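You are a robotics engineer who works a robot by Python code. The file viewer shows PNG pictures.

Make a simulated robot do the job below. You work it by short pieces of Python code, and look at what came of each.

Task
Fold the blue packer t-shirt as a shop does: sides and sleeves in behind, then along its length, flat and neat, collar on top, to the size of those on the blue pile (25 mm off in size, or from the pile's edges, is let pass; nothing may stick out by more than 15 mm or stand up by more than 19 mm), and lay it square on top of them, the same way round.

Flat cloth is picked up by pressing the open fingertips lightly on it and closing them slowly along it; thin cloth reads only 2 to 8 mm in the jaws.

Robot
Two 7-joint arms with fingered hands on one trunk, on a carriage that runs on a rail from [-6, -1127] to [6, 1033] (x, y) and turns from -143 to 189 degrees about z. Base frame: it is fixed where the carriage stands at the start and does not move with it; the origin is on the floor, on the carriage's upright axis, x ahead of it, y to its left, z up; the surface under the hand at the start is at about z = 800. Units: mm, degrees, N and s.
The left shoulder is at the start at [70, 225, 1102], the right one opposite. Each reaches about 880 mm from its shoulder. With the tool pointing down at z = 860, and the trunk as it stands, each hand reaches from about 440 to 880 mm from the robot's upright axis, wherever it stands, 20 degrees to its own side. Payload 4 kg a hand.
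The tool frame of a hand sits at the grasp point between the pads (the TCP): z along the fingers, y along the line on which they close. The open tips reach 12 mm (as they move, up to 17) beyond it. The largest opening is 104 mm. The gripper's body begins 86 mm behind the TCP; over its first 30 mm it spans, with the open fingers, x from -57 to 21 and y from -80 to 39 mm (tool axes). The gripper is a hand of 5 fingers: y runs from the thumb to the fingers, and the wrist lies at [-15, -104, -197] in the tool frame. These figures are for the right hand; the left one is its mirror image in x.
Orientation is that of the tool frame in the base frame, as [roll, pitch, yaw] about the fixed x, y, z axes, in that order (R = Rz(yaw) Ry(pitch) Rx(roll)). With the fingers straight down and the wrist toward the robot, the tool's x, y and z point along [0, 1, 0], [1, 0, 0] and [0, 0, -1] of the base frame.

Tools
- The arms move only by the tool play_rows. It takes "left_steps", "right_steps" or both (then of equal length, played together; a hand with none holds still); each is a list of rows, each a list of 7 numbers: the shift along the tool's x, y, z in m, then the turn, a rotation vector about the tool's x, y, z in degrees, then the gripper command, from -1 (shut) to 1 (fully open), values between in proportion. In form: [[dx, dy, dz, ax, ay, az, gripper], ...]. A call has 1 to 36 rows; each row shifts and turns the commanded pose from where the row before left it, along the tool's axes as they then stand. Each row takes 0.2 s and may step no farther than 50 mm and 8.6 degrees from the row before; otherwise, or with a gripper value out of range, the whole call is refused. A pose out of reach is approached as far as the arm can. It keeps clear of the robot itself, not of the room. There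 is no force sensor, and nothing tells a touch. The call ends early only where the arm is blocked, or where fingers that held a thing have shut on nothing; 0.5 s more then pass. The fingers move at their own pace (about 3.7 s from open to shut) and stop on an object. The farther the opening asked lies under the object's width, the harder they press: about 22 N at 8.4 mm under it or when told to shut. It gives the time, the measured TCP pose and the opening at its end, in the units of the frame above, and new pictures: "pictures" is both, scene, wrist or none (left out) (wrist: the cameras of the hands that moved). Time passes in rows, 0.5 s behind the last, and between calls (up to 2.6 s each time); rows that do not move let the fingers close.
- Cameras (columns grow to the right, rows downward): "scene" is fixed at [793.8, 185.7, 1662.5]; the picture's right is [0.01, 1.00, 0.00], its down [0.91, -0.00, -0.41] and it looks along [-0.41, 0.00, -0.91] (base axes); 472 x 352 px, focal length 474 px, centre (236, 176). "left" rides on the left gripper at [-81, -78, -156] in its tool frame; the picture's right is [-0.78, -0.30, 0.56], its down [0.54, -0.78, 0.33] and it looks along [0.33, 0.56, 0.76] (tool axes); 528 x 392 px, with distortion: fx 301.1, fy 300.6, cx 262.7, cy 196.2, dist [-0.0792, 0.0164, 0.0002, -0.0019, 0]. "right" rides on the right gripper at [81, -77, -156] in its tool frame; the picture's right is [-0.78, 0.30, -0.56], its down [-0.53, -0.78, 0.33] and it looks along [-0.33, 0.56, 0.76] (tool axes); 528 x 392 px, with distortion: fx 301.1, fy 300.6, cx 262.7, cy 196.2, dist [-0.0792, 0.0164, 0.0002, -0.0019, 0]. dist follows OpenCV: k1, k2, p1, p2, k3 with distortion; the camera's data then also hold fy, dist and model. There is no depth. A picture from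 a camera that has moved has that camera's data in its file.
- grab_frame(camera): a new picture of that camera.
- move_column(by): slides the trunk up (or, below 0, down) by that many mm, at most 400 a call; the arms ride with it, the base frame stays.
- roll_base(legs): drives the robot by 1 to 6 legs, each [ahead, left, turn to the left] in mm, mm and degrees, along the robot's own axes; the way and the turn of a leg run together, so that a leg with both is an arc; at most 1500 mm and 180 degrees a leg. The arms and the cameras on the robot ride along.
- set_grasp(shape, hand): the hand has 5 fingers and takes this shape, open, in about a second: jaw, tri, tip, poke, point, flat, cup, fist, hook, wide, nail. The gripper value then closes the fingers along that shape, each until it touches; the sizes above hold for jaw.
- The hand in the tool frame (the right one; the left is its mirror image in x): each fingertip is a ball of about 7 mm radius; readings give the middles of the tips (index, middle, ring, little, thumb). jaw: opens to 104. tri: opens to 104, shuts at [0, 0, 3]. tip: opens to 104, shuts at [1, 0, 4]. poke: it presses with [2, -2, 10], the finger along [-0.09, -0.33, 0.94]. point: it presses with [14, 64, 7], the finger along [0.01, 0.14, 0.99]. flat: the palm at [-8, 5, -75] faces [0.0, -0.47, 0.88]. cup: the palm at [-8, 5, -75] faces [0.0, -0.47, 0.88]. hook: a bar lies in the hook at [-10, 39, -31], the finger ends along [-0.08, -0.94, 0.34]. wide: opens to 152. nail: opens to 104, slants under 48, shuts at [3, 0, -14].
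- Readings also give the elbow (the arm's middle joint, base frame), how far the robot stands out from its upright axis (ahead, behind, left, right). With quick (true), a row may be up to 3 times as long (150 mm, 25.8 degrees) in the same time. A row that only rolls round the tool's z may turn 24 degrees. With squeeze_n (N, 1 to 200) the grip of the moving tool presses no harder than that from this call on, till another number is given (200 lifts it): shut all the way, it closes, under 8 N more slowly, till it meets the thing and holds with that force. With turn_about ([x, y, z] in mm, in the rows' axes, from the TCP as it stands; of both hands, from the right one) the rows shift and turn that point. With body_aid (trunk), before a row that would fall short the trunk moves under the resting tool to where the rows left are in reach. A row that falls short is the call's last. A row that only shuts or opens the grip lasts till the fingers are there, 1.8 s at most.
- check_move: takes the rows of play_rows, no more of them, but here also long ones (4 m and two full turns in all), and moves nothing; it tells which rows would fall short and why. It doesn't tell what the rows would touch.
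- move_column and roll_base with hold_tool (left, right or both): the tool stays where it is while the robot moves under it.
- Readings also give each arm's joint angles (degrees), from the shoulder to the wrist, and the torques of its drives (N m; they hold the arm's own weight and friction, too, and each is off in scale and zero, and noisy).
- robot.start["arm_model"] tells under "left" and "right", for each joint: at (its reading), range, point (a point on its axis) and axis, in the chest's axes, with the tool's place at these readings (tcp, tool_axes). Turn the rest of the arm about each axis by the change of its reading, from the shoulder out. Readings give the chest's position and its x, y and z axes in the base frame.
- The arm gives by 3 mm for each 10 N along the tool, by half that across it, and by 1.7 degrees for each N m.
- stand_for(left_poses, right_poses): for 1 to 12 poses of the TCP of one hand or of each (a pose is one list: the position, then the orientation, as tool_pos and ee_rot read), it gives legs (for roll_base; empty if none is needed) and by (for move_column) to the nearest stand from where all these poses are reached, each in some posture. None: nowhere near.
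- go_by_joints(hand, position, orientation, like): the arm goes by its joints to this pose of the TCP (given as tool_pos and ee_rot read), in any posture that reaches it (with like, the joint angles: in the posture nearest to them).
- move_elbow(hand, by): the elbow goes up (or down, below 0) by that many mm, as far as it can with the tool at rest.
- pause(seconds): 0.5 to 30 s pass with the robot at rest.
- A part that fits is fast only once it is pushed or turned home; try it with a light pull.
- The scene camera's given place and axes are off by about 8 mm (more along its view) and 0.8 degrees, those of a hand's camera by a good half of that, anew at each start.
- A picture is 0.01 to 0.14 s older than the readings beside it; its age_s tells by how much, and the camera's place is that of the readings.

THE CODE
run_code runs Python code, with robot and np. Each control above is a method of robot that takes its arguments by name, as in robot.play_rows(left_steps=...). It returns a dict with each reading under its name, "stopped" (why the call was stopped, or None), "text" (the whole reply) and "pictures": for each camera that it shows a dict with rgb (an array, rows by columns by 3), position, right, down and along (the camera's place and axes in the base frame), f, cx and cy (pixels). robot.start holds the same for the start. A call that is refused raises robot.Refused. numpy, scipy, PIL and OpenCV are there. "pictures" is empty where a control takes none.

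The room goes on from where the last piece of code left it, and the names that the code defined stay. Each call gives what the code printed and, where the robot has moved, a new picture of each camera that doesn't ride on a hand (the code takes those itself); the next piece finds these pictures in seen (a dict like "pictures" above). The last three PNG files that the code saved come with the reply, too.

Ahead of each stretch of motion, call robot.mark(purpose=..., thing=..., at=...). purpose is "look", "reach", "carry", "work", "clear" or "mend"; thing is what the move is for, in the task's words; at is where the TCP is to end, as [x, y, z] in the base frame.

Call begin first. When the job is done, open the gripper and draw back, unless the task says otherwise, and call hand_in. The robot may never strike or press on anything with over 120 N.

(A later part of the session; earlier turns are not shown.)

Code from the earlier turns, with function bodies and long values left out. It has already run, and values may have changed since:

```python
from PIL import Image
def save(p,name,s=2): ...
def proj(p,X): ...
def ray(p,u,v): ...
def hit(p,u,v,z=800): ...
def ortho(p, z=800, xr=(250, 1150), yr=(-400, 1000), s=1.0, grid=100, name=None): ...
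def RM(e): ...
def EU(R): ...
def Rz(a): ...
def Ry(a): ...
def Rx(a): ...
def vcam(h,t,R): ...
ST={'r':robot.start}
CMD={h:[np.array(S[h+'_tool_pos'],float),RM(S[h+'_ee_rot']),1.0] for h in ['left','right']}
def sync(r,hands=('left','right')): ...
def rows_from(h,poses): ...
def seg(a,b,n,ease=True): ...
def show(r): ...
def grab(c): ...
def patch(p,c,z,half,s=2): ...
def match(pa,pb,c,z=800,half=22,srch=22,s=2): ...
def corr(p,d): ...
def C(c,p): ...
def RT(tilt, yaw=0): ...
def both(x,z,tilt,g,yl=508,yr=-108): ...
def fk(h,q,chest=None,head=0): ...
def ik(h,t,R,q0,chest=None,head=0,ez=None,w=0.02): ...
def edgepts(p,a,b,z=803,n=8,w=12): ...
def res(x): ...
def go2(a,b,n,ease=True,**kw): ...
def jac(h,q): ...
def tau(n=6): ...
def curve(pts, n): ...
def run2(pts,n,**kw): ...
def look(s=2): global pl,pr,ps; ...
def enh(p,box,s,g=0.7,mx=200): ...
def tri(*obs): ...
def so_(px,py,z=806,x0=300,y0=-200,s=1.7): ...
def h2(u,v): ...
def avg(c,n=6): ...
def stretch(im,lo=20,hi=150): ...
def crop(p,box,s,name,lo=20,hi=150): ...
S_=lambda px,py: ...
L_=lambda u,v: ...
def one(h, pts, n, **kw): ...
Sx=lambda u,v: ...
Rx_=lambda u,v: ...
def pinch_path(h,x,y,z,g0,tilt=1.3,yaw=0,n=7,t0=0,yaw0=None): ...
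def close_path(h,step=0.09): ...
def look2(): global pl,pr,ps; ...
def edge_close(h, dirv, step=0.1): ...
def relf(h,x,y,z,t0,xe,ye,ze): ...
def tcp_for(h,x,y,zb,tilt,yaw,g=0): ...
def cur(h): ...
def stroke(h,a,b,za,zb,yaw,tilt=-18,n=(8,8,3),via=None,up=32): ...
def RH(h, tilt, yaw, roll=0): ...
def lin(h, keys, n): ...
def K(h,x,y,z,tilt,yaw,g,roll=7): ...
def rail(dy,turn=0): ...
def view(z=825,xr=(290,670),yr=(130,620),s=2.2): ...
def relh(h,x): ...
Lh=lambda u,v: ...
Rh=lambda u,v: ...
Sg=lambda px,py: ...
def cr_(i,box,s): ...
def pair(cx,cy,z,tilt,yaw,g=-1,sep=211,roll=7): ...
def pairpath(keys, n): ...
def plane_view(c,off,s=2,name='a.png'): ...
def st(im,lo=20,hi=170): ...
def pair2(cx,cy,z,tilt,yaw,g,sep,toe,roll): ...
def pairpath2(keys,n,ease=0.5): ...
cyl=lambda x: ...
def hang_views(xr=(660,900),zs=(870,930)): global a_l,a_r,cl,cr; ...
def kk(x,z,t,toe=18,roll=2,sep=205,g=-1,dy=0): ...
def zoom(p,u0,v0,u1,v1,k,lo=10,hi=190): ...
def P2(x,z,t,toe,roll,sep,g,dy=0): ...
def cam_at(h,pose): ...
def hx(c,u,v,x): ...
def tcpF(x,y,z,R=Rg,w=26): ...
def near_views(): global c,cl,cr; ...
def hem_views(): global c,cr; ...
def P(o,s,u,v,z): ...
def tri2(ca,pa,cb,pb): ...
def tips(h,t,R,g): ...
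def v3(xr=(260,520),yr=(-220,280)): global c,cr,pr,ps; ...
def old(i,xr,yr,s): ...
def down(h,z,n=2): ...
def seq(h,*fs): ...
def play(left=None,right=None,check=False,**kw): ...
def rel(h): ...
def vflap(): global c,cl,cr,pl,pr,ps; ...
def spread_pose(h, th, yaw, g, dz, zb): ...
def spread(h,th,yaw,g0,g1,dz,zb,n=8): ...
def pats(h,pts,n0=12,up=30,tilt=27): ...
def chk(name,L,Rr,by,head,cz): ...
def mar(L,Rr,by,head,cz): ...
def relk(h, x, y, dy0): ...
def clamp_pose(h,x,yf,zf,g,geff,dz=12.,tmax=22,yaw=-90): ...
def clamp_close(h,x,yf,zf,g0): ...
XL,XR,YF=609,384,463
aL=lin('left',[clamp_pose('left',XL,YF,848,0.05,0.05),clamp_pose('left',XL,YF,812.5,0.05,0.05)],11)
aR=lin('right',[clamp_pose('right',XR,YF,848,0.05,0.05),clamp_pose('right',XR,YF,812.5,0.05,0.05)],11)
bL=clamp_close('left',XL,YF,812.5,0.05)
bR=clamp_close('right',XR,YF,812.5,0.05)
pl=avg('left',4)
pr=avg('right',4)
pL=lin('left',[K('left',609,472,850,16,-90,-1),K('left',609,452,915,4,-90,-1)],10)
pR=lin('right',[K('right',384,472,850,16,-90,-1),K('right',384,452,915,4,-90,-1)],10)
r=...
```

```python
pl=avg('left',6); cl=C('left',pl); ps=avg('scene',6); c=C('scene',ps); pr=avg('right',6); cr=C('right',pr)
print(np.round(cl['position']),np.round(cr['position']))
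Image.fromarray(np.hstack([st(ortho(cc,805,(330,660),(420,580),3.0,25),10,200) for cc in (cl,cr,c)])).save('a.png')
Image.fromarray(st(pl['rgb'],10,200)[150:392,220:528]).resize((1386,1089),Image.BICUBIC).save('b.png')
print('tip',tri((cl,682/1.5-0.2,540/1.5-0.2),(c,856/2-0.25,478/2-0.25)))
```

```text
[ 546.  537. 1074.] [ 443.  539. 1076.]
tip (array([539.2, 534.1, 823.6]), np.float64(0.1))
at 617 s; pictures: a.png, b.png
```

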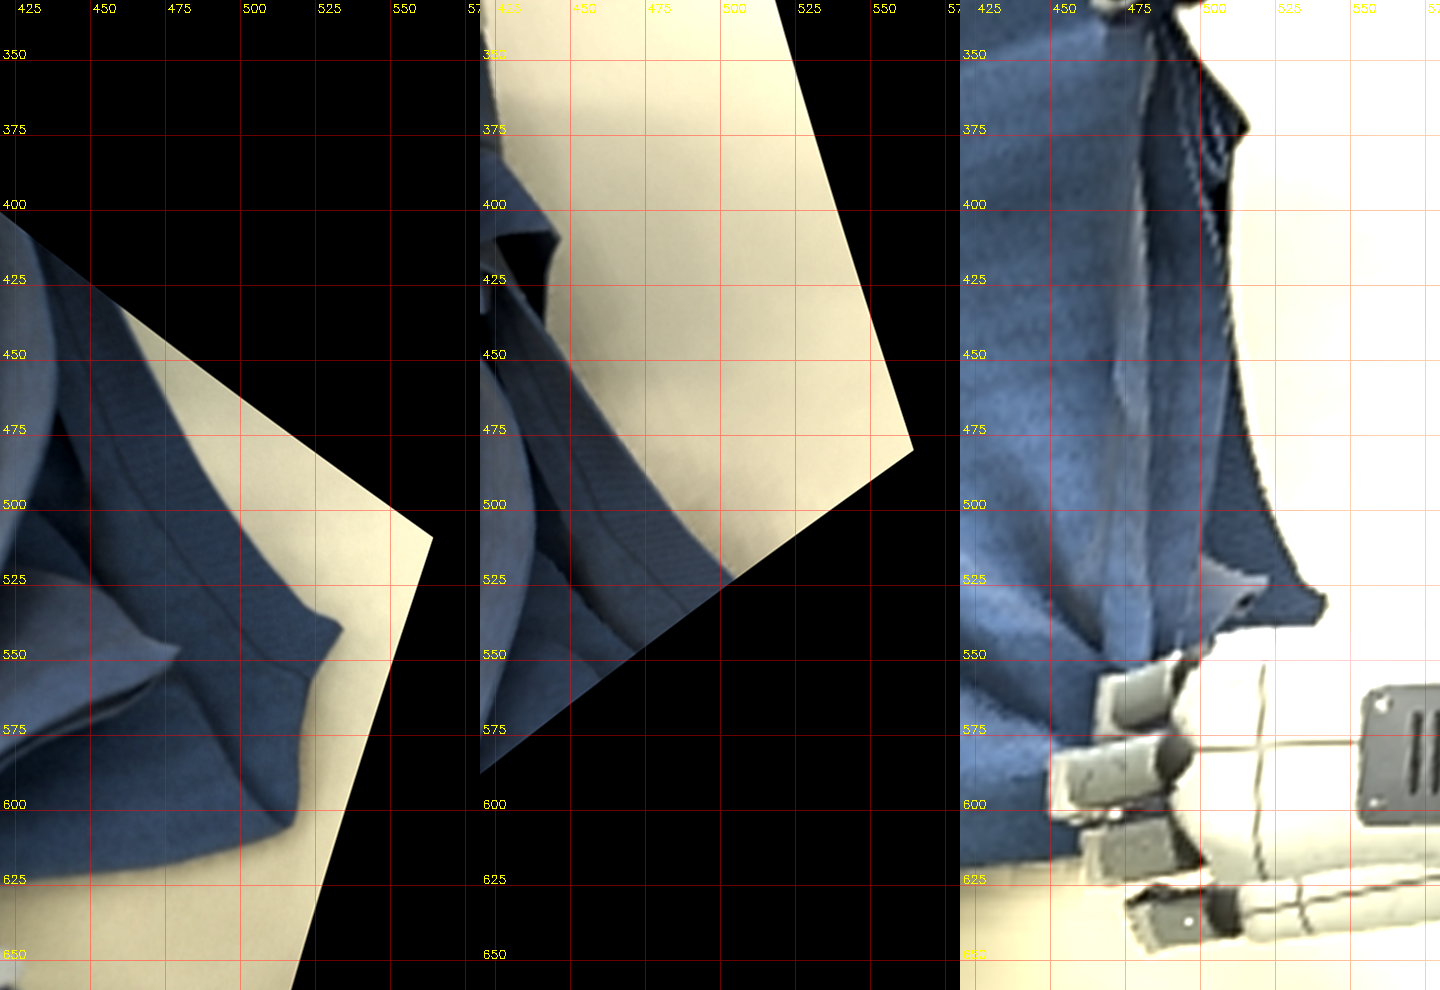

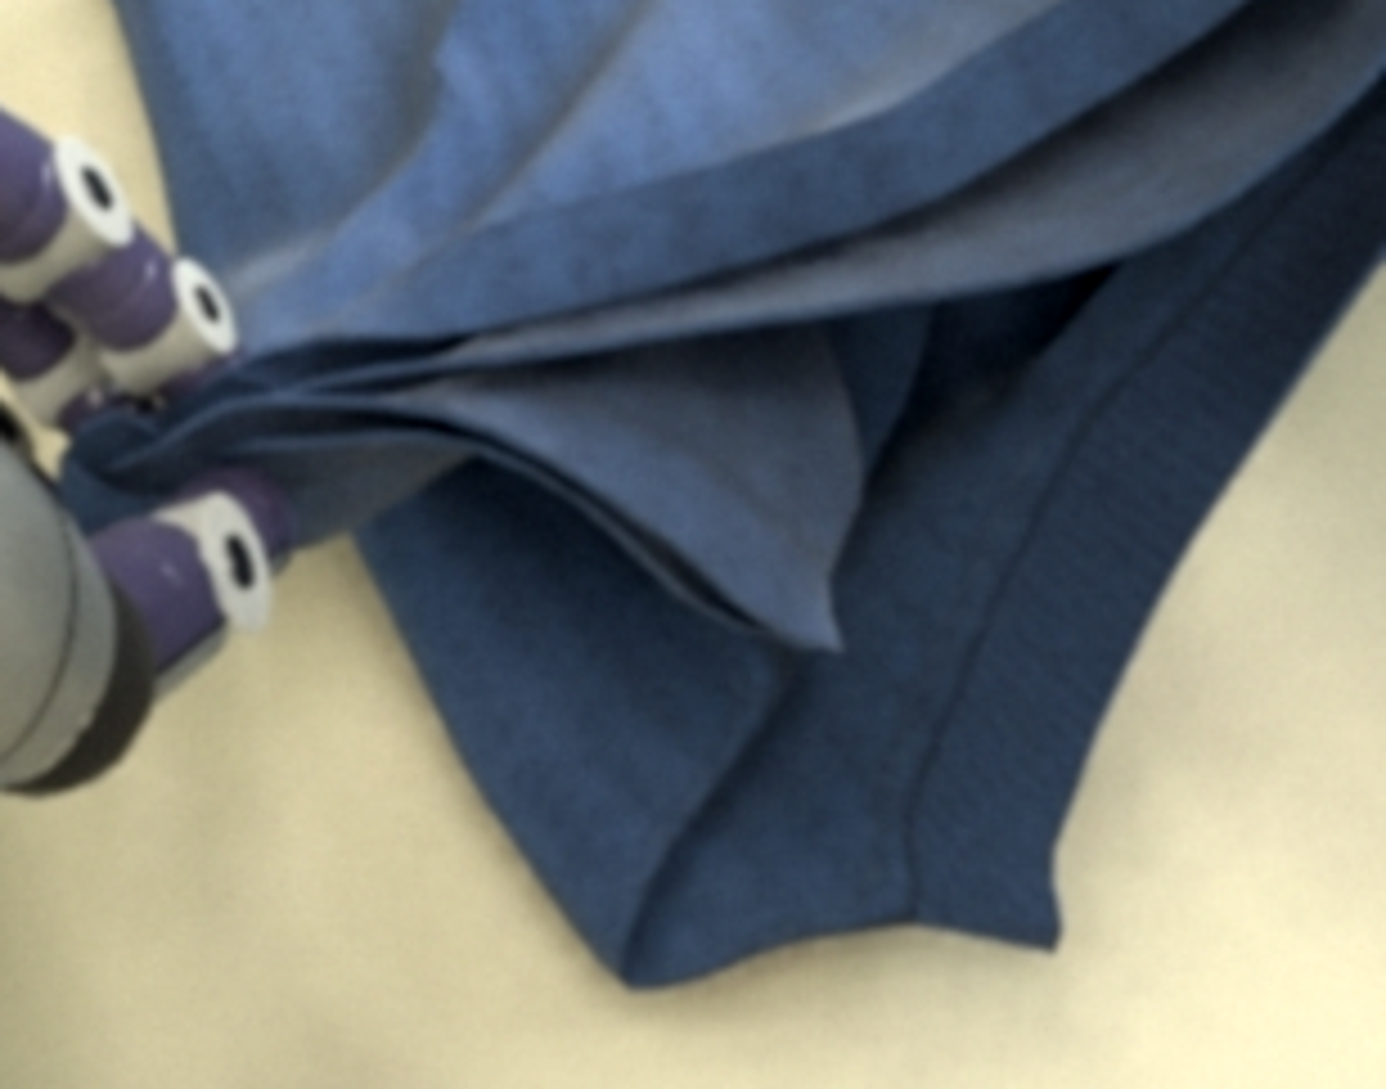

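```python
robot.mark(purpose='mend',thing='far shoulder corner of the folded blue t-shirt',at=[590,474,850])
pL=lin('left',[K('left',600,466,880,14,-90,-1),K('left',590,474,850,22,-90,-1)],9)
pR=lin('right',[K('right',398,447,940,2,-90,-1)],9)
r=play(left=pL,right=pR,check=True)
def vcorner():
    global pl,pr,ps,cl,cr,c
    pl=avg('left',5); cl=C('left',pl); ps=avg('scene',5); c=C('scene',ps); pr=avg('right',3); cr=C('right',pr)
    print(np.round(cl['position']),np.round(cr['position']))
    Image.fromarray(np.hstack([st(ortho(cc,815,(440,660),(420,580),3.2,25),10,200) for cc in (cl,cr,c)])).save('a.png')
    Image.fromarray(st(pl['rgb'],10,200)[150:392,220:528]).resize((1232,968),Image.BICUBIC).save('b.png')
if r['text'].startswith('every'):
    r=play(left=pL,right=pR); vcorner()
```

```text
every row is in reach
left fingertips at the last pose, as now bent (base frame): [[584.0, 461.0, 852.0], [600.0, 461.0, 851.0], [617.0, 467.0, 850.0], [634.0, 469.0, 860.0], [587.0, 477.0, 848.0]]
right fingertips at the last pose, as now bent (base frame): [[404.0, 433.0, 938.0], [387.0, 432.0, 936.0], [370.0, 438.0, 937.0], [353.0, 437.0, 948.0], [399.0, 450.0, 941.0]]
t 619.2 stopped None
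left [588.8, 474.3, 849.3] [158.1, 7.0, -0.2] w 9.4 cmd [590. 474. 850.] q [44.8, 31.9, -58.4, 63.7, 106.4, -32.7, -54.9] tau [14.86, 4.49, 4.16, 2.06, 0.5, 0.52, -0.11] elb [475.0, 918.0, 1073.0]
right [397.5, 447.0, 940.5] [177.8, -7.1, 0.3] w 10.8 cmd [398. 447. 940.] q [67.6, 12.2, -89.8, 97.0, 34.4, -110.9, 131.9] tau [16.67, -1.06, 5.97, 3.31, -0.67, -0.52, -0.05] elb [121.0, 344.0, 1148.0]
base [5.0, 804.8, -39.6] [4.8, 801.0, 1276.2]
[523. 601. 975.] [ 456.  529. 1104.]
at 620 s; pictures: scene, a.png, b.png
```

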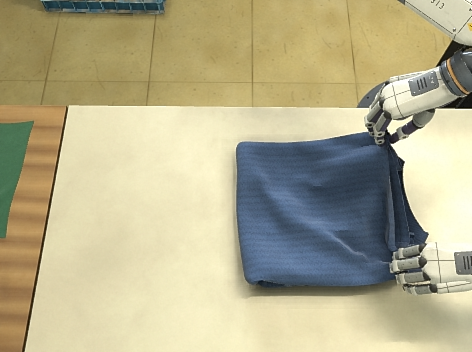

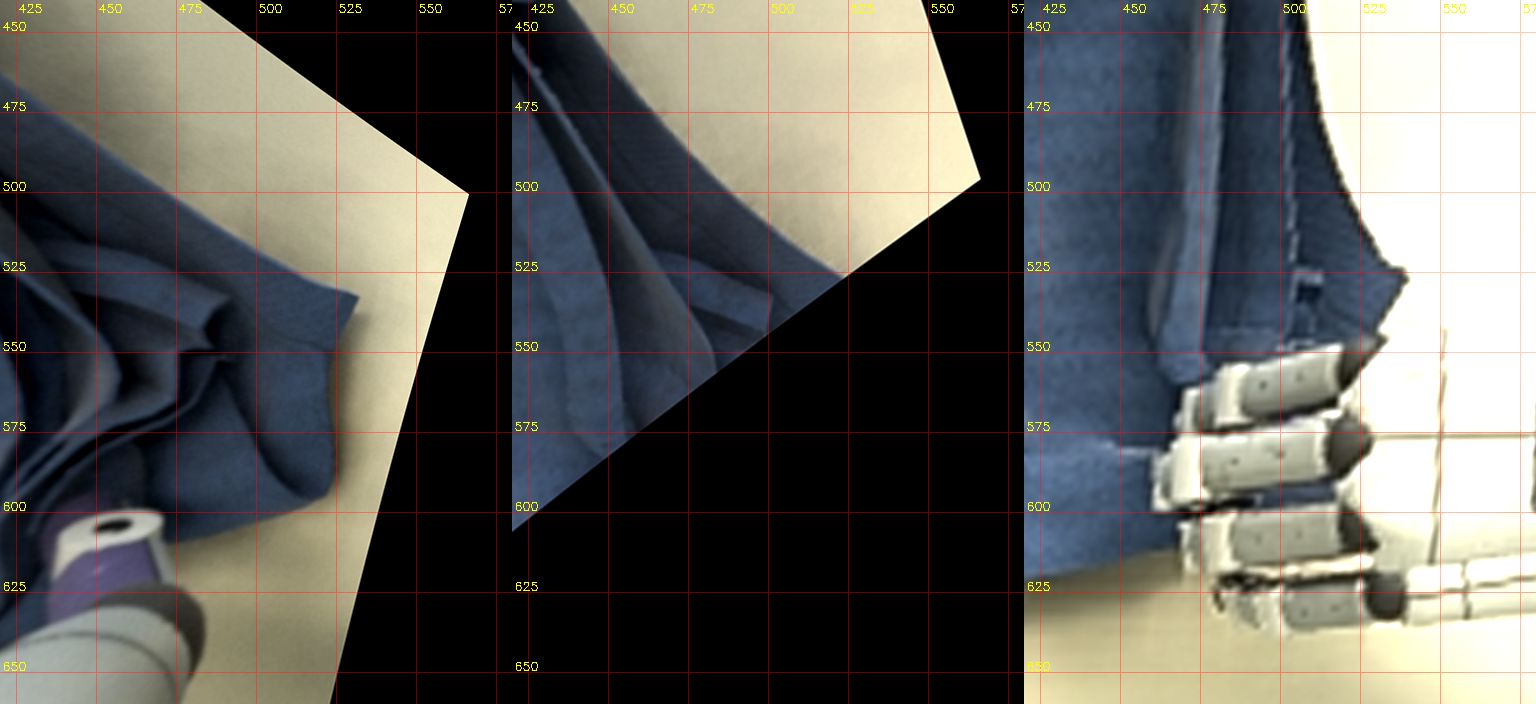

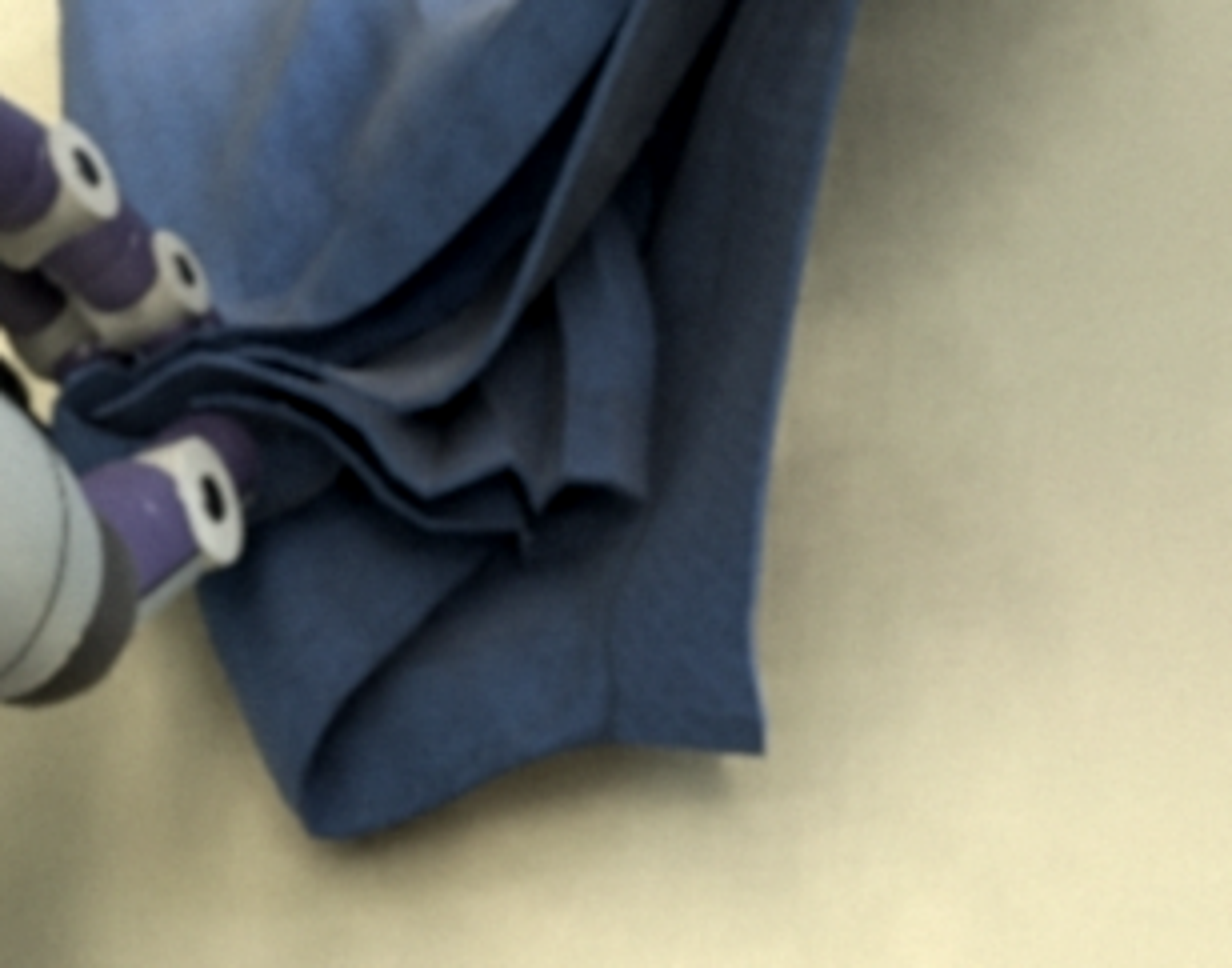

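```python
def tf_pose(h,x,yth,zth,zf,g,geff=None,yaw=-90):
    # thumb centre at (x,yth,zth), finger centres at height zf
    ge=g if geff is None else geff; sep=15+52*(ge+1); tilt=np.degrees(np.arcsin(np.clip((zf-zth+1)/sep,-0.9,0.9))); R=RH(h,tilt,yaw,7)
    return (np.array([x,yth,zth],float)-R@np.array([0,-8-26*(ge+1),2.8]),R,float(g))
gs=np.linspace(-0.8,0.4,12); p=[]
for i,v in enumerate(list(gs[1:])+[0.4]):
    ge=gs[i]; a=(ge+0.8)/1.2
    p.append(tf_pose('left',588-14*a,485+64*a,843-3*a,852+2*a,v,ge))
sv=[CMD['left'][0].copy(),CMD['left'][1].copy(),CMD['left'][2]]
print(np.round(p[0][0]-sv[0],1))
CMD['left']=list(p[-1]); p+=lin('left',[tf_pose('left',570,549,814,848,0.4)],6); CMD['left']=sv
r=play(left=p,check=True)
cl0=cl
if r['text'].startswith('every'):
    r=play(left=p); vcorner()
```

```text
[-1.1 -0.   0.7]
every row is in reach
left fingertips at the last pose, as now bent (base frame): [[566.0, 496.0, 836.0], [583.0, 496.0, 835.0], [600.0, 502.0, 834.0], [617.0, 505.0, 844.0], [570.0, 512.0, 832.0]]
t 623.6 stopped None
left [572.6, 509.6, 833.5] [156.5, 6.8, 0.1] w 70.8 cmd [572.5 509.4 834.1] q [38.1, 36.7, -55.8, 70.9, 108.0, -29.7, -57.7] tau [13.14, 6.92, 4.51, 2.52, 0.55, 0.4, -0.16] elb [465.0, 958.0, 1061.0]
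right [397.4, 446.7, 940.4] [177.8, -7.1, 0.2] w 10.8 cmd [398. 447. 940.] q [67.6, 12.2, -89.8, 97.0, 34.4, -110.9, 131.9] tau [16.64, -1.21, 5.9, 3.01, -0.62, -0.42, -0.02] elb [121.0, 344.0, 1148.0]
base [5.0, 804.8, -39.6] [4.8, 800.8, 1276.2]
[505. 640. 956.] [ 456.  529. 1103.]
at 624 s; pictures: scene, a.png, b.png
```

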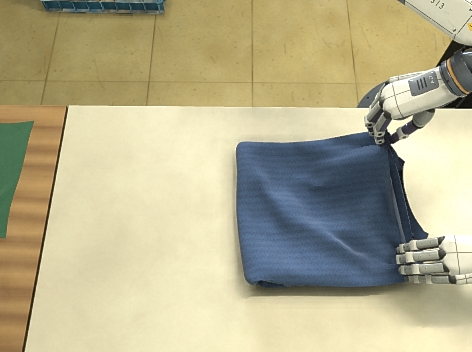

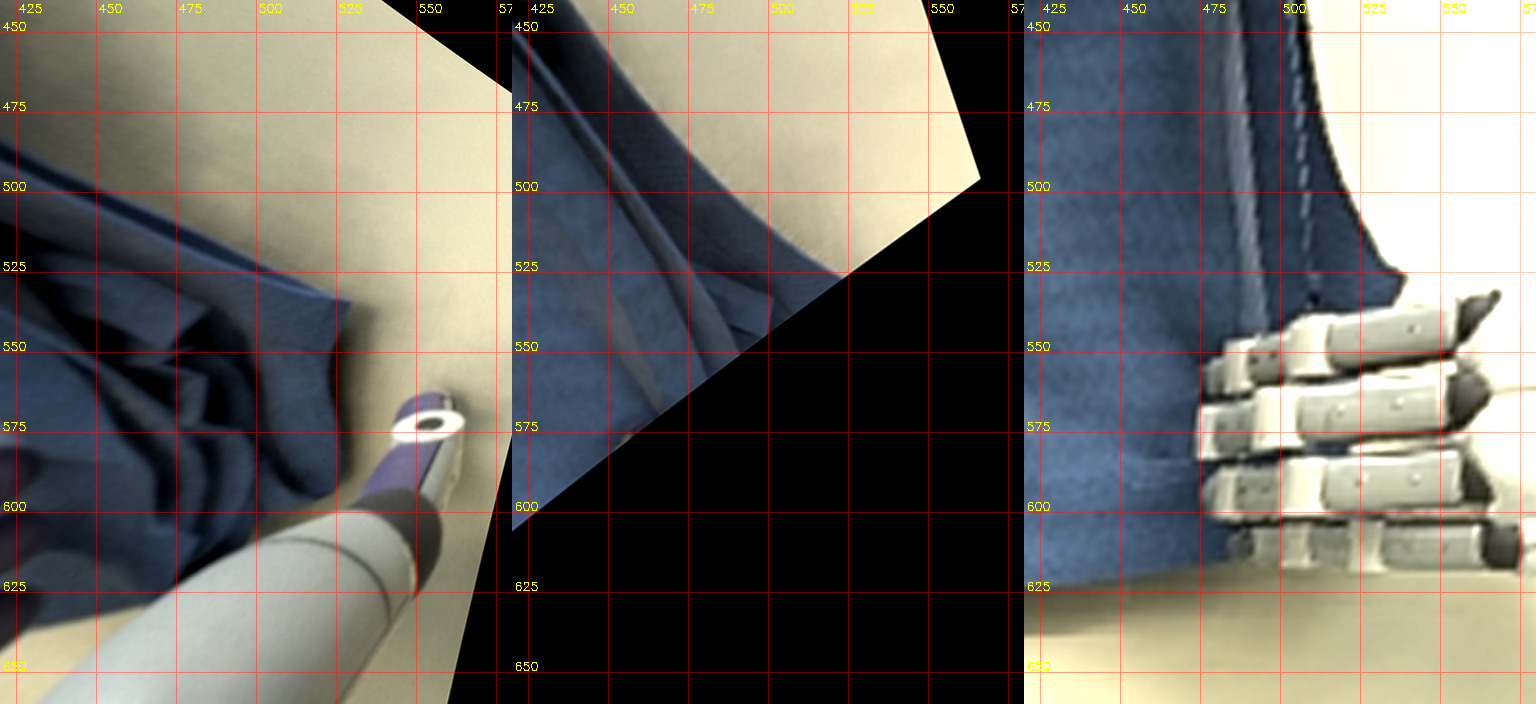

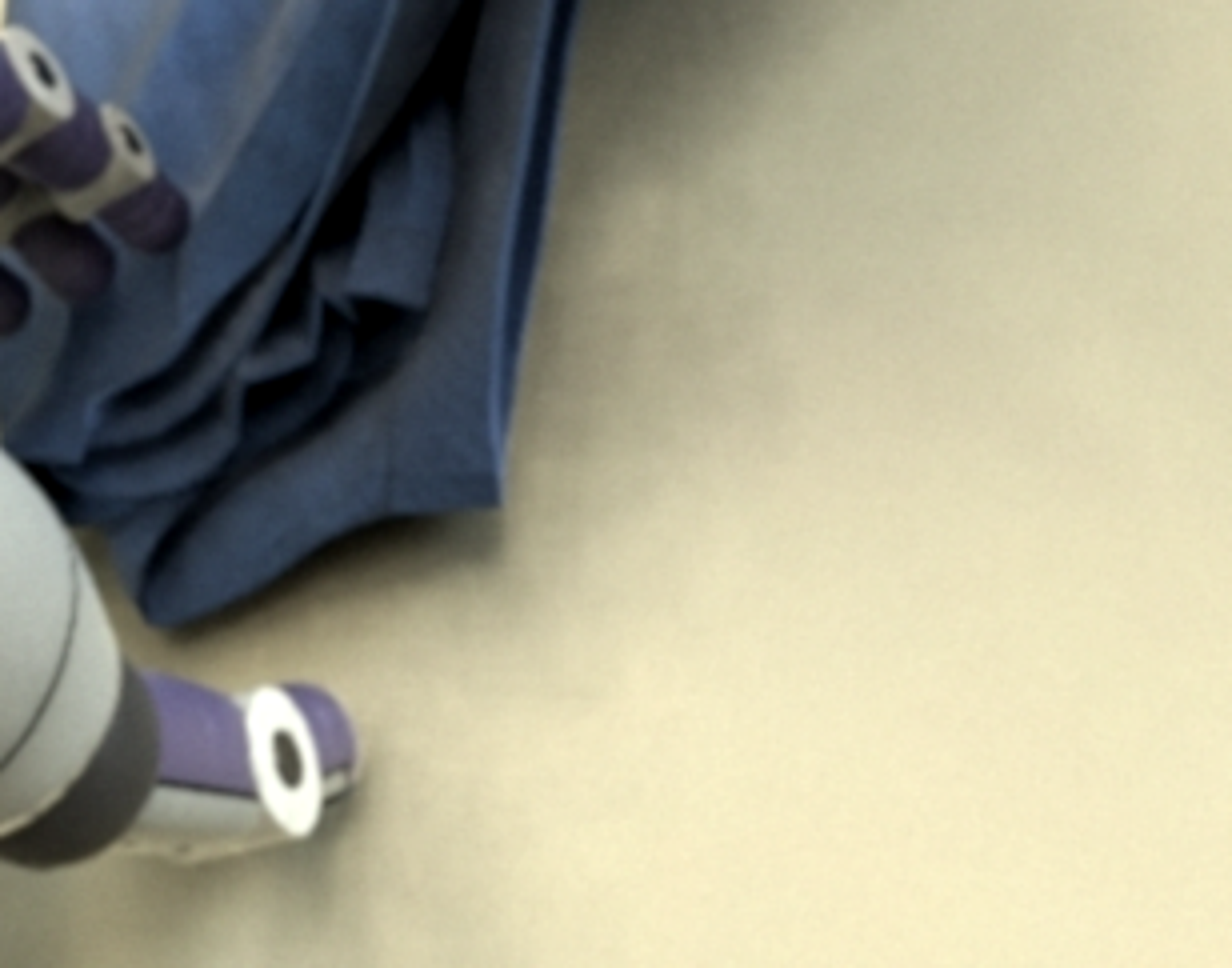

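```python
def tfpath(h,keys,n):
    # keys: x,yth,zth,zf,g ; the pose follows the opening one row late
    from scipy.interpolate import PchipInterpolator
    k=np.array(keys,float); d=np.r_[0,np.cumsum(np.linalg.norm(np.diff(k[:,:4],axis=0),axis=1)+np.abs(np.diff(k[:,4]))*40+1e-3)]
    s=np.arange(0,n+1)/n; q=PchipInterpolator(d/d[-1],k)(s)
    return [tf_pose(h,*q[i][:4],float(np.clip(q[min(i+1,n)][4],-1,1)),q[i][4]) for i in range(1,n+1)]
robot.mark(purpose='mend',thing='far shoulder corner of the folded blue t-shirt',at=[548,470,842])
p=tfpath('left',[[570,549,814,848,0.4],[556,551,813,866,0.7],[546,548,810.5,870,0.75]],6)+tfpath('left',[[546,548,810.5,870,0.75],[547,508,810,868,0.7]],7)
r=play(left=p,check=True)
if r['text'].startswith('every'):
    r=play(left=p); vcorner()
```

```text
every row is in reach
left fingertips at the last pose, as now bent (base frame): [[548.0, 429.0, 864.0], [565.0, 429.0, 861.0], [582.0, 430.0, 863.0], [598.0, 437.0, 873.0], [548.0, 501.0, 814.0]]
t 626.5 stopped None
left [550.7, 466.9, 842.7] [145.6, 6.9, -0.1] w 87.9 cmd [550.9 466.7 841.8] q [31.7, 29.2, -46.1, 68.5, 116.4, -27.7, -73.7] tau [11.83, 5.29, 2.62, 2.44, 0.25, 0.27, -0.17] elb [431.9, 938.0, 1025.0]
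right [397.1, 447.0, 940.6] [177.8, -7.1, 0.2] w 10.8 cmd [398. 447. 940.] q [67.5, 12.2, -89.9, 96.9, 34.3, -110.9, 131.9] tau [16.09, -1.33, 5.42, 2.91, -0.7, -0.46, 0.02] elb [121.0, 344.0, 1148.0]
base [5.0, 804.8, -39.6] [4.3, 801.1, 1276.7]
[480. 616. 938.] [ 456.  529. 1104.]
at 627 s; pictures: scene, a.png, b.png
```

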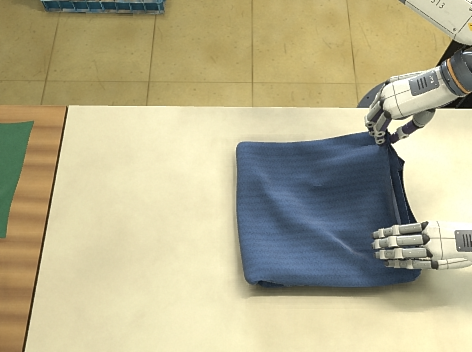

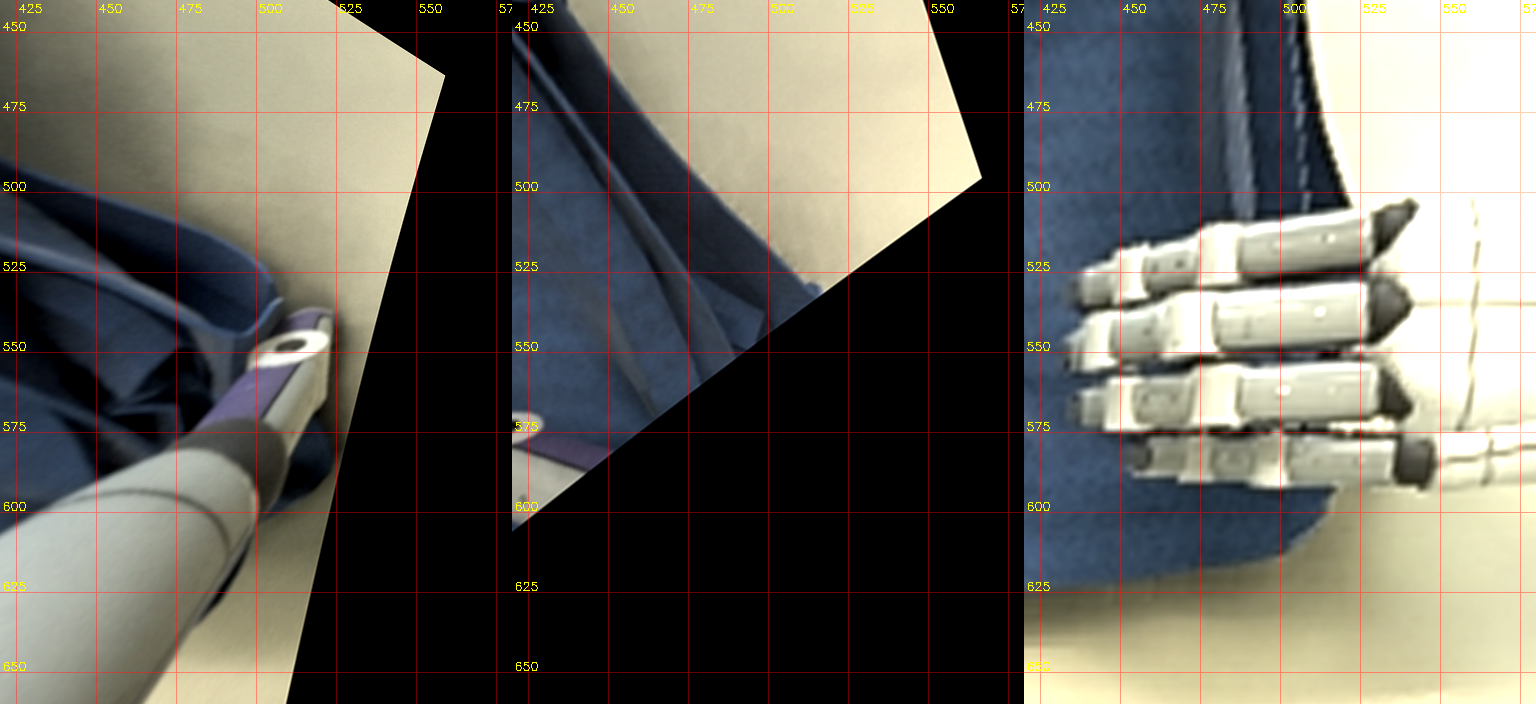

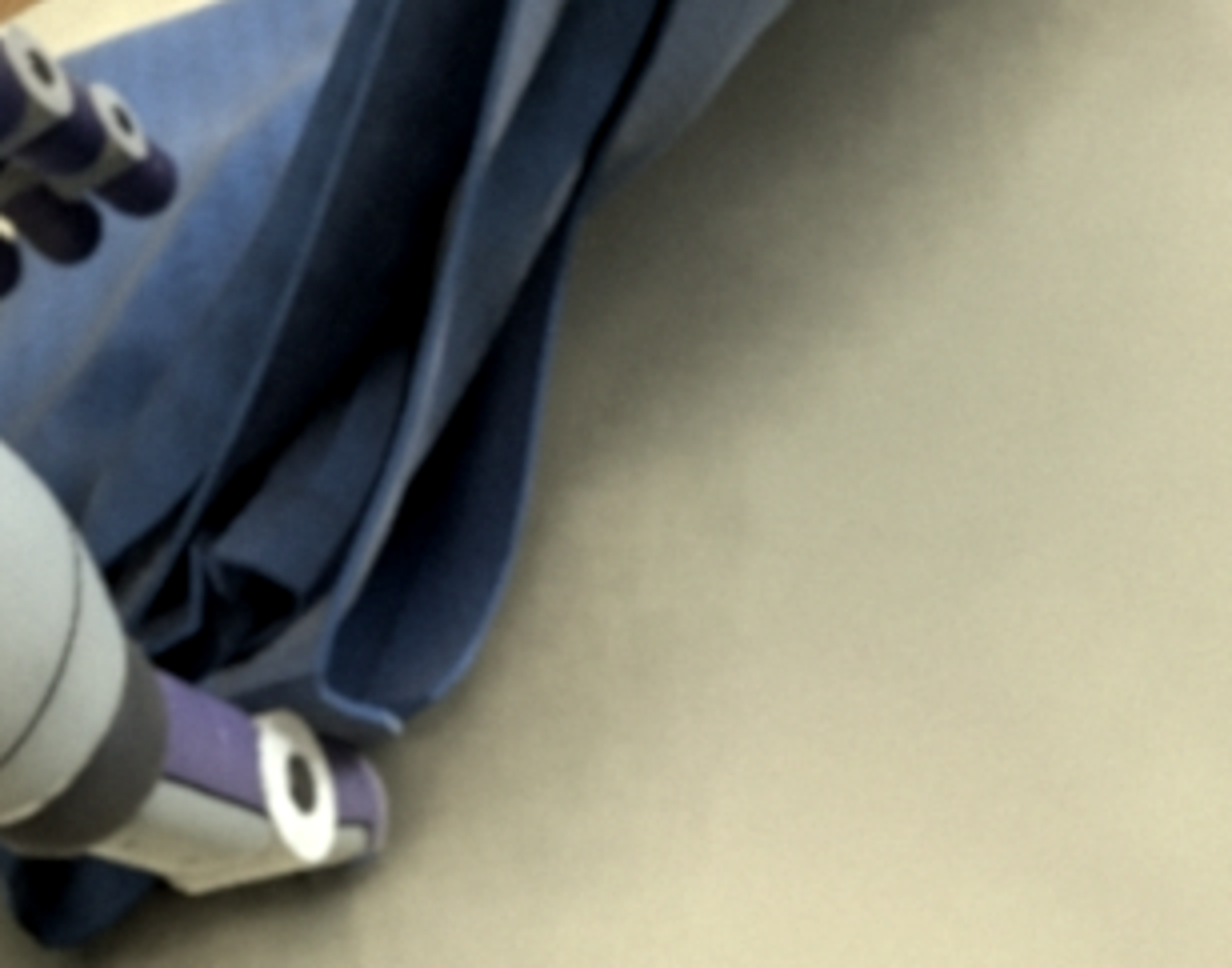

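```python
t=np.array(ST['r']['left_tool_pos']); R=RM(ST['r']['left_ee_rot'])
def tool_pt(u,v,xp):
    d=R.T@ray(cl,u,v); o=R.T@(cl['position']-t); return np.round(o+d*(xp-o[0])/d[0],1)
for name,(u,v),(u2,v2) in [('g0.7',(220+303/4,150+785/4),(220+130/4,150+750/4)),('g0.4',(220+288/4,150+762/4),(220+120/4,150+760/4)),('g0',(431/1.5,486/1.5),(365/1.5,490/1.5)),('shut',(409/1.5,412/1.5),(358/1.5,425/1.5))]:
    print(name,'joint',tool_pt(u,v,-9),'base',tool_pt(u2,v2,-9))
print(ST['r']['left_fingertips'])
Image.fromarray(st(pl['rgb'],5,150)[290:392,210:350]).resize((1400,1020),Image.BICUBIC).save('b.png')
```

```text
g0.7 joint [ -9.  -54.9 -19.1] base [ -9.  -50.1 -51.1]
g0.4 joint [ -9.  -52.2 -20.8] base [ -9.  -51.  -53.2]
g0 joint [ -9.  -44.3 -19.9] base [ -9.  -45.8 -55.2]
shut joint [ -9.  -17.6 -17.7] base [ -9.  -26.8 -50.5]
[[-6.1, 51.0, 3.7], [11.7, 52.0, 3.6], [27.9, 51.9, 0.6], [42.7, 48.1, -14.8], [-0.4, -52.8, 2.8]]
at 627 s; pictures: b.png
```

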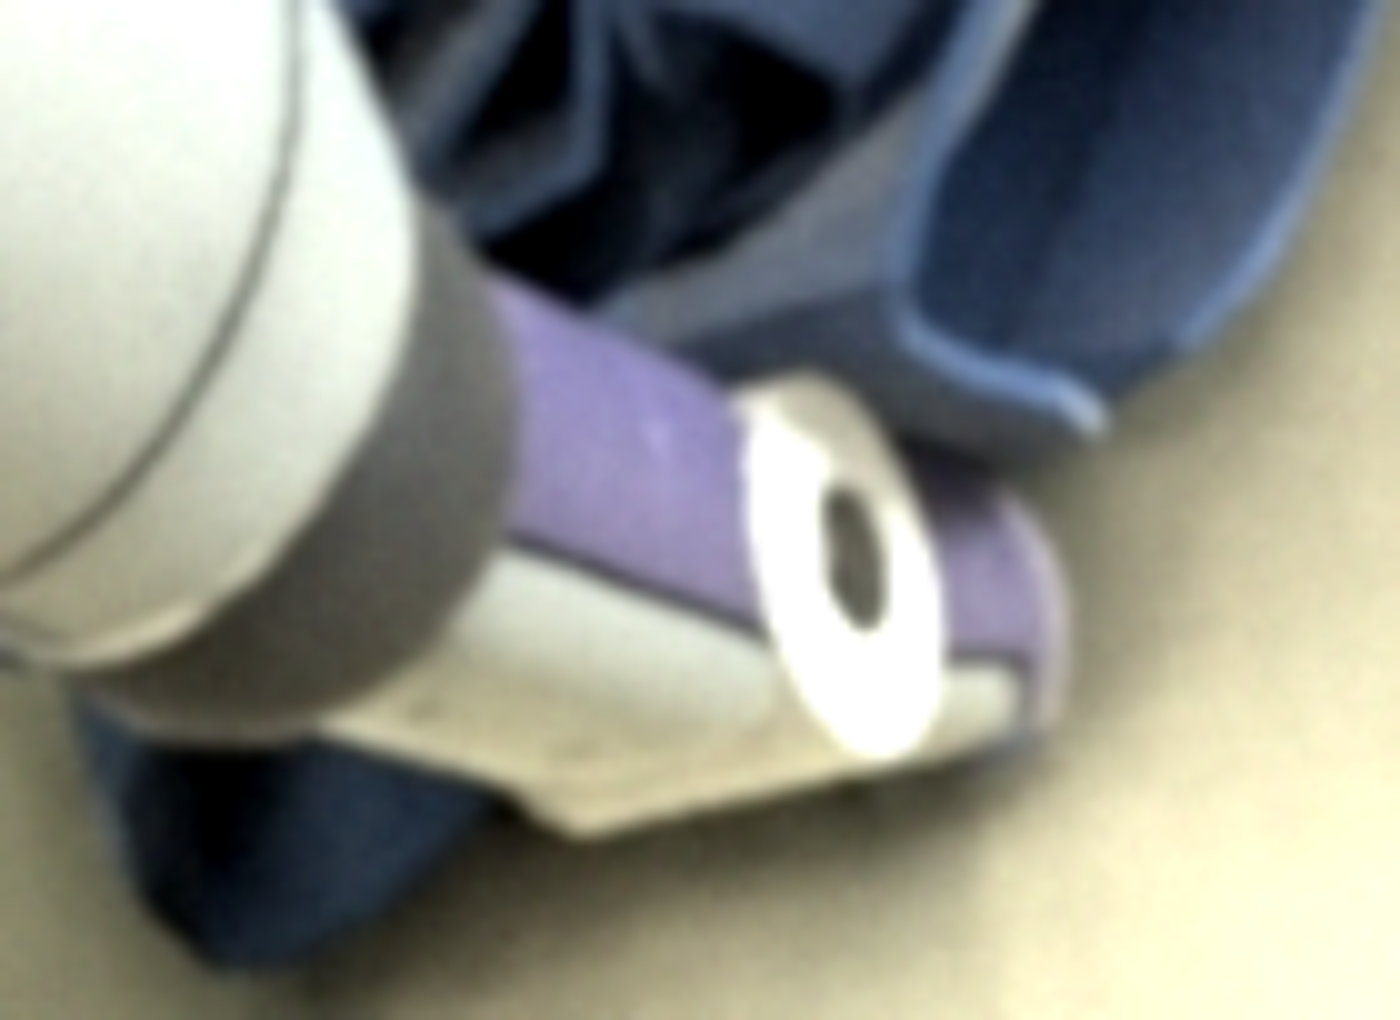

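```python
robot.mark(purpose='mend',thing='far shoulder corner of the folded blue t-shirt',at=[582,475,835])
p=tfpath('left',[[547,508,810,868,0.7],[549,540,811,862,0.35],[552,546,810,855,0.1]],8)
r=play(left=p,check=True)
if r['text'].startswith('every'):
    r=play(left=p); pl=avg('left',4); a1=st(pl['rgb'],5,170)[190:392,200:420]
    p=tfpath('left',[[552,546,810,855,0.1],[554,530,810,855,0.1],[566,516,810,854,0.1],[581,506,810,853,0.05]],10)
    r=play(left=p); vcorner(); a2=st(pl['rgb'],5,170)[190:392,200:420]
    Image.fromarray(np.hstack([a1,a2])).resize((1540,707),Image.BICUBIC).save('b.png')
```

```text
every row is in reach
left fingertips at the last pose, as now bent (base frame): [[553.0, 478.0, 865.0], [570.0, 477.0, 864.0], [587.0, 479.0, 865.0], [602.0, 492.0, 872.0], [551.0, 558.0, 799.0]]
t 628.6 stopped None
left [554.4, 519.4, 835.3] [140.4, 6.8, 0.2] w 56.6 cmd [555.1 519.6 835.3] q [21.5, 31.7, -35.4, 71.9, 125.1, -32.5, -87.2] tau [10.46, 6.93, 3.49, 3.04, 0.55, -0.13, -0.19] elb [405.0, 980.0, 1007.0]
right [397.4, 446.9, 940.6] [177.8, -7.1, 0.2] w 10.8 cmd [398. 447. 940.] q [67.6, 12.2, -89.8, 97.0, 34.4, -110.9, 131.9] tau [16.47, -1.3, 5.78, 2.5, -0.61, -0.47, 0.03] elb [121.0, 344.0, 1148.0]
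base [5.0, 804.8, -39.6] [4.7, 801.0, 1276.2]
t 631.1 stopped None
left [583.8, 480.8, 834.4] [140.8, 7.1, -0.2] w 54.3 cmd [584.  480.4 834.3] q [29.7, 25.4, -35.8, 58.9, 123.6, -37.2, -88.3] tau [11.92, 5.76, 2.75, 3.02, 0.4, 0.17, -0.18] elb [419.0, 925.0, 1013.0]
right [397.2, 446.9, 940.6] [177.8, -7.1, 0.2] w 10.8 cmd [398. 447. 940.] q [67.6, 12.2, -89.8, 97.0, 34.3, -110.9, 131.9] tau [15.93, -1.16, 5.74, 2.77, -0.62, -0.46, 0.01] elb [121.0, 344.0, 1148.0]
base [5.0, 804.8, -39.6] [4.4, 801.0, 1276.2]
[512. 637. 918.] [ 456.  529. 1104.]
at 631 s; pictures: scene, a.png, b.png
```

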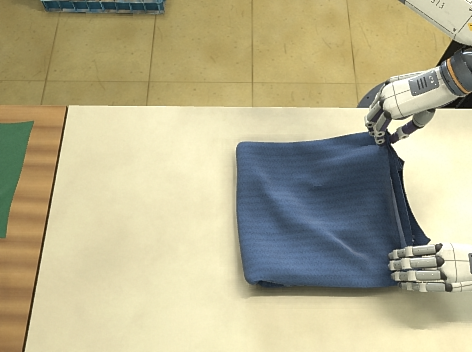

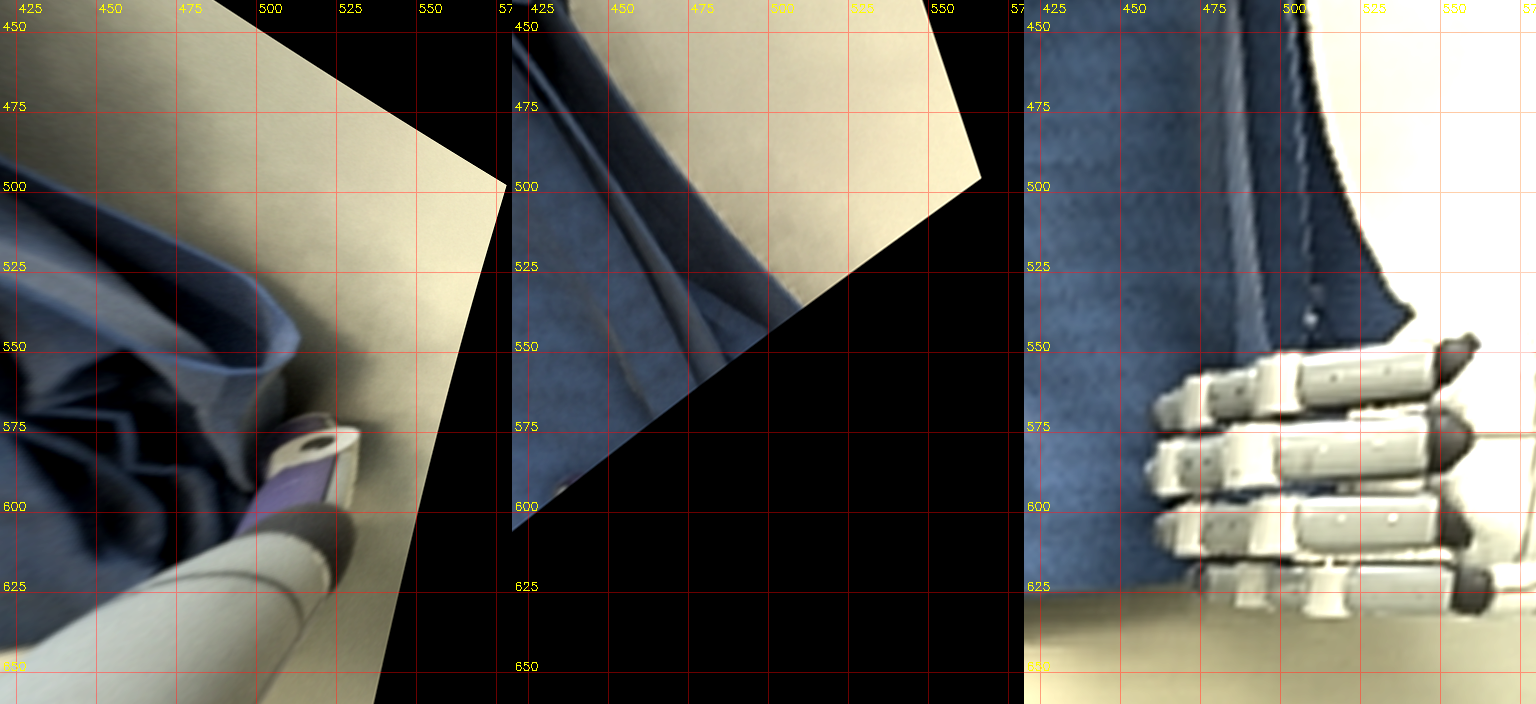

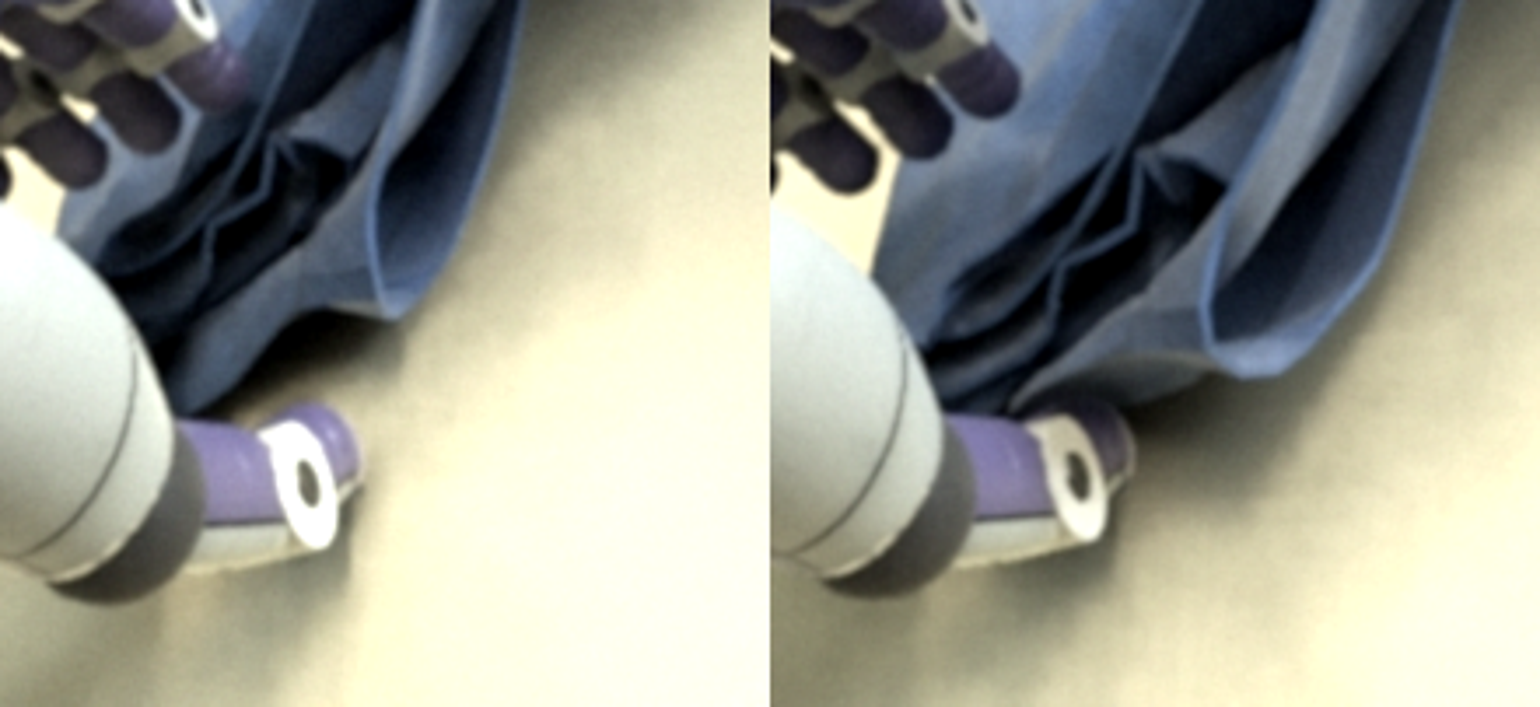

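```python
print(CMD['left'][0], CMD['left'][2], CMD['right'][0], CMD['right'][2])
look2()
```

```text
[583.98404197 480.41902648 834.30307156] 0.05 [398. 447. 940.] -1.0
at 631 s; pictures: h.png, s.png
```

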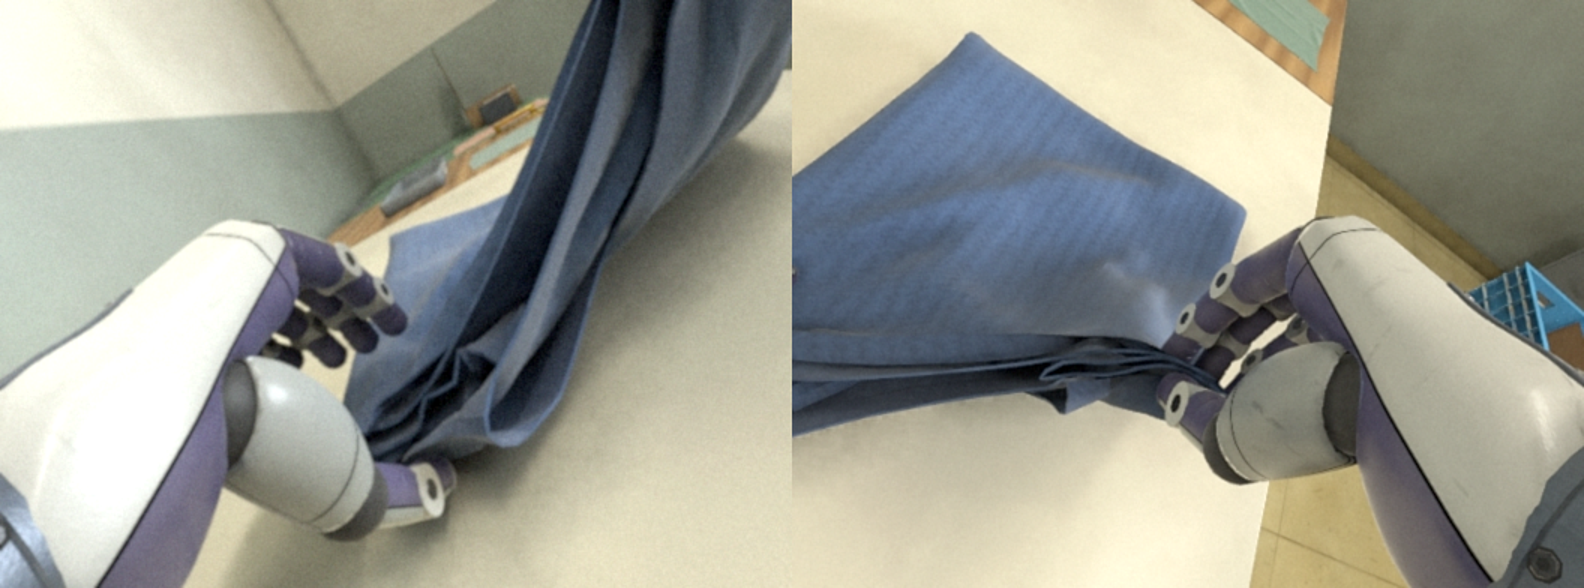

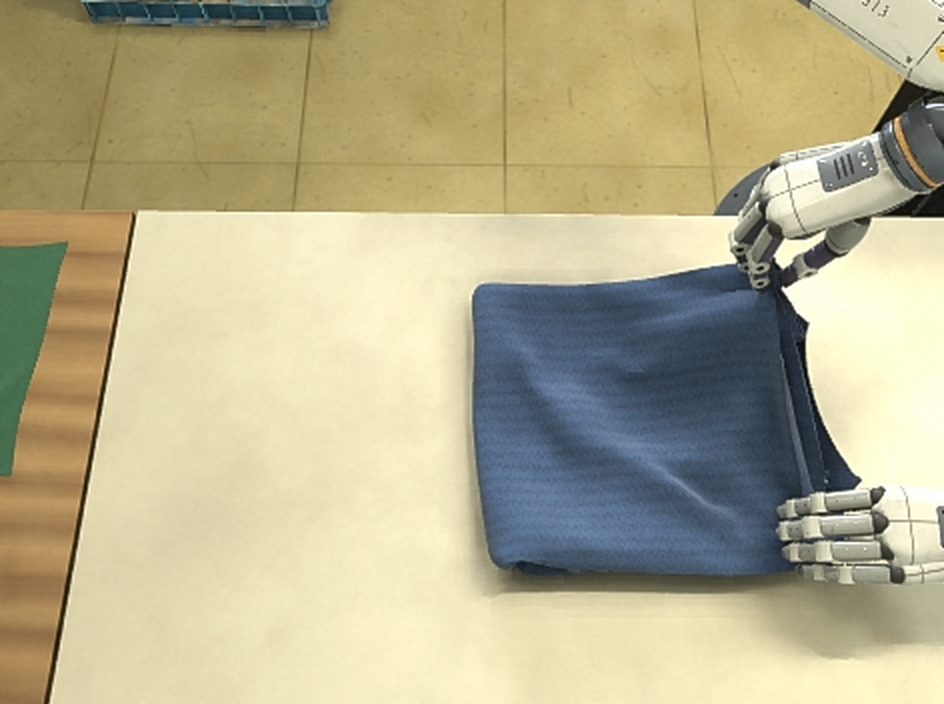

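```python
vcorner()
```

```text
[512. 637. 918.] [ 456.  529. 1104.]
at 631 s; pictures: a.png, b.png
```

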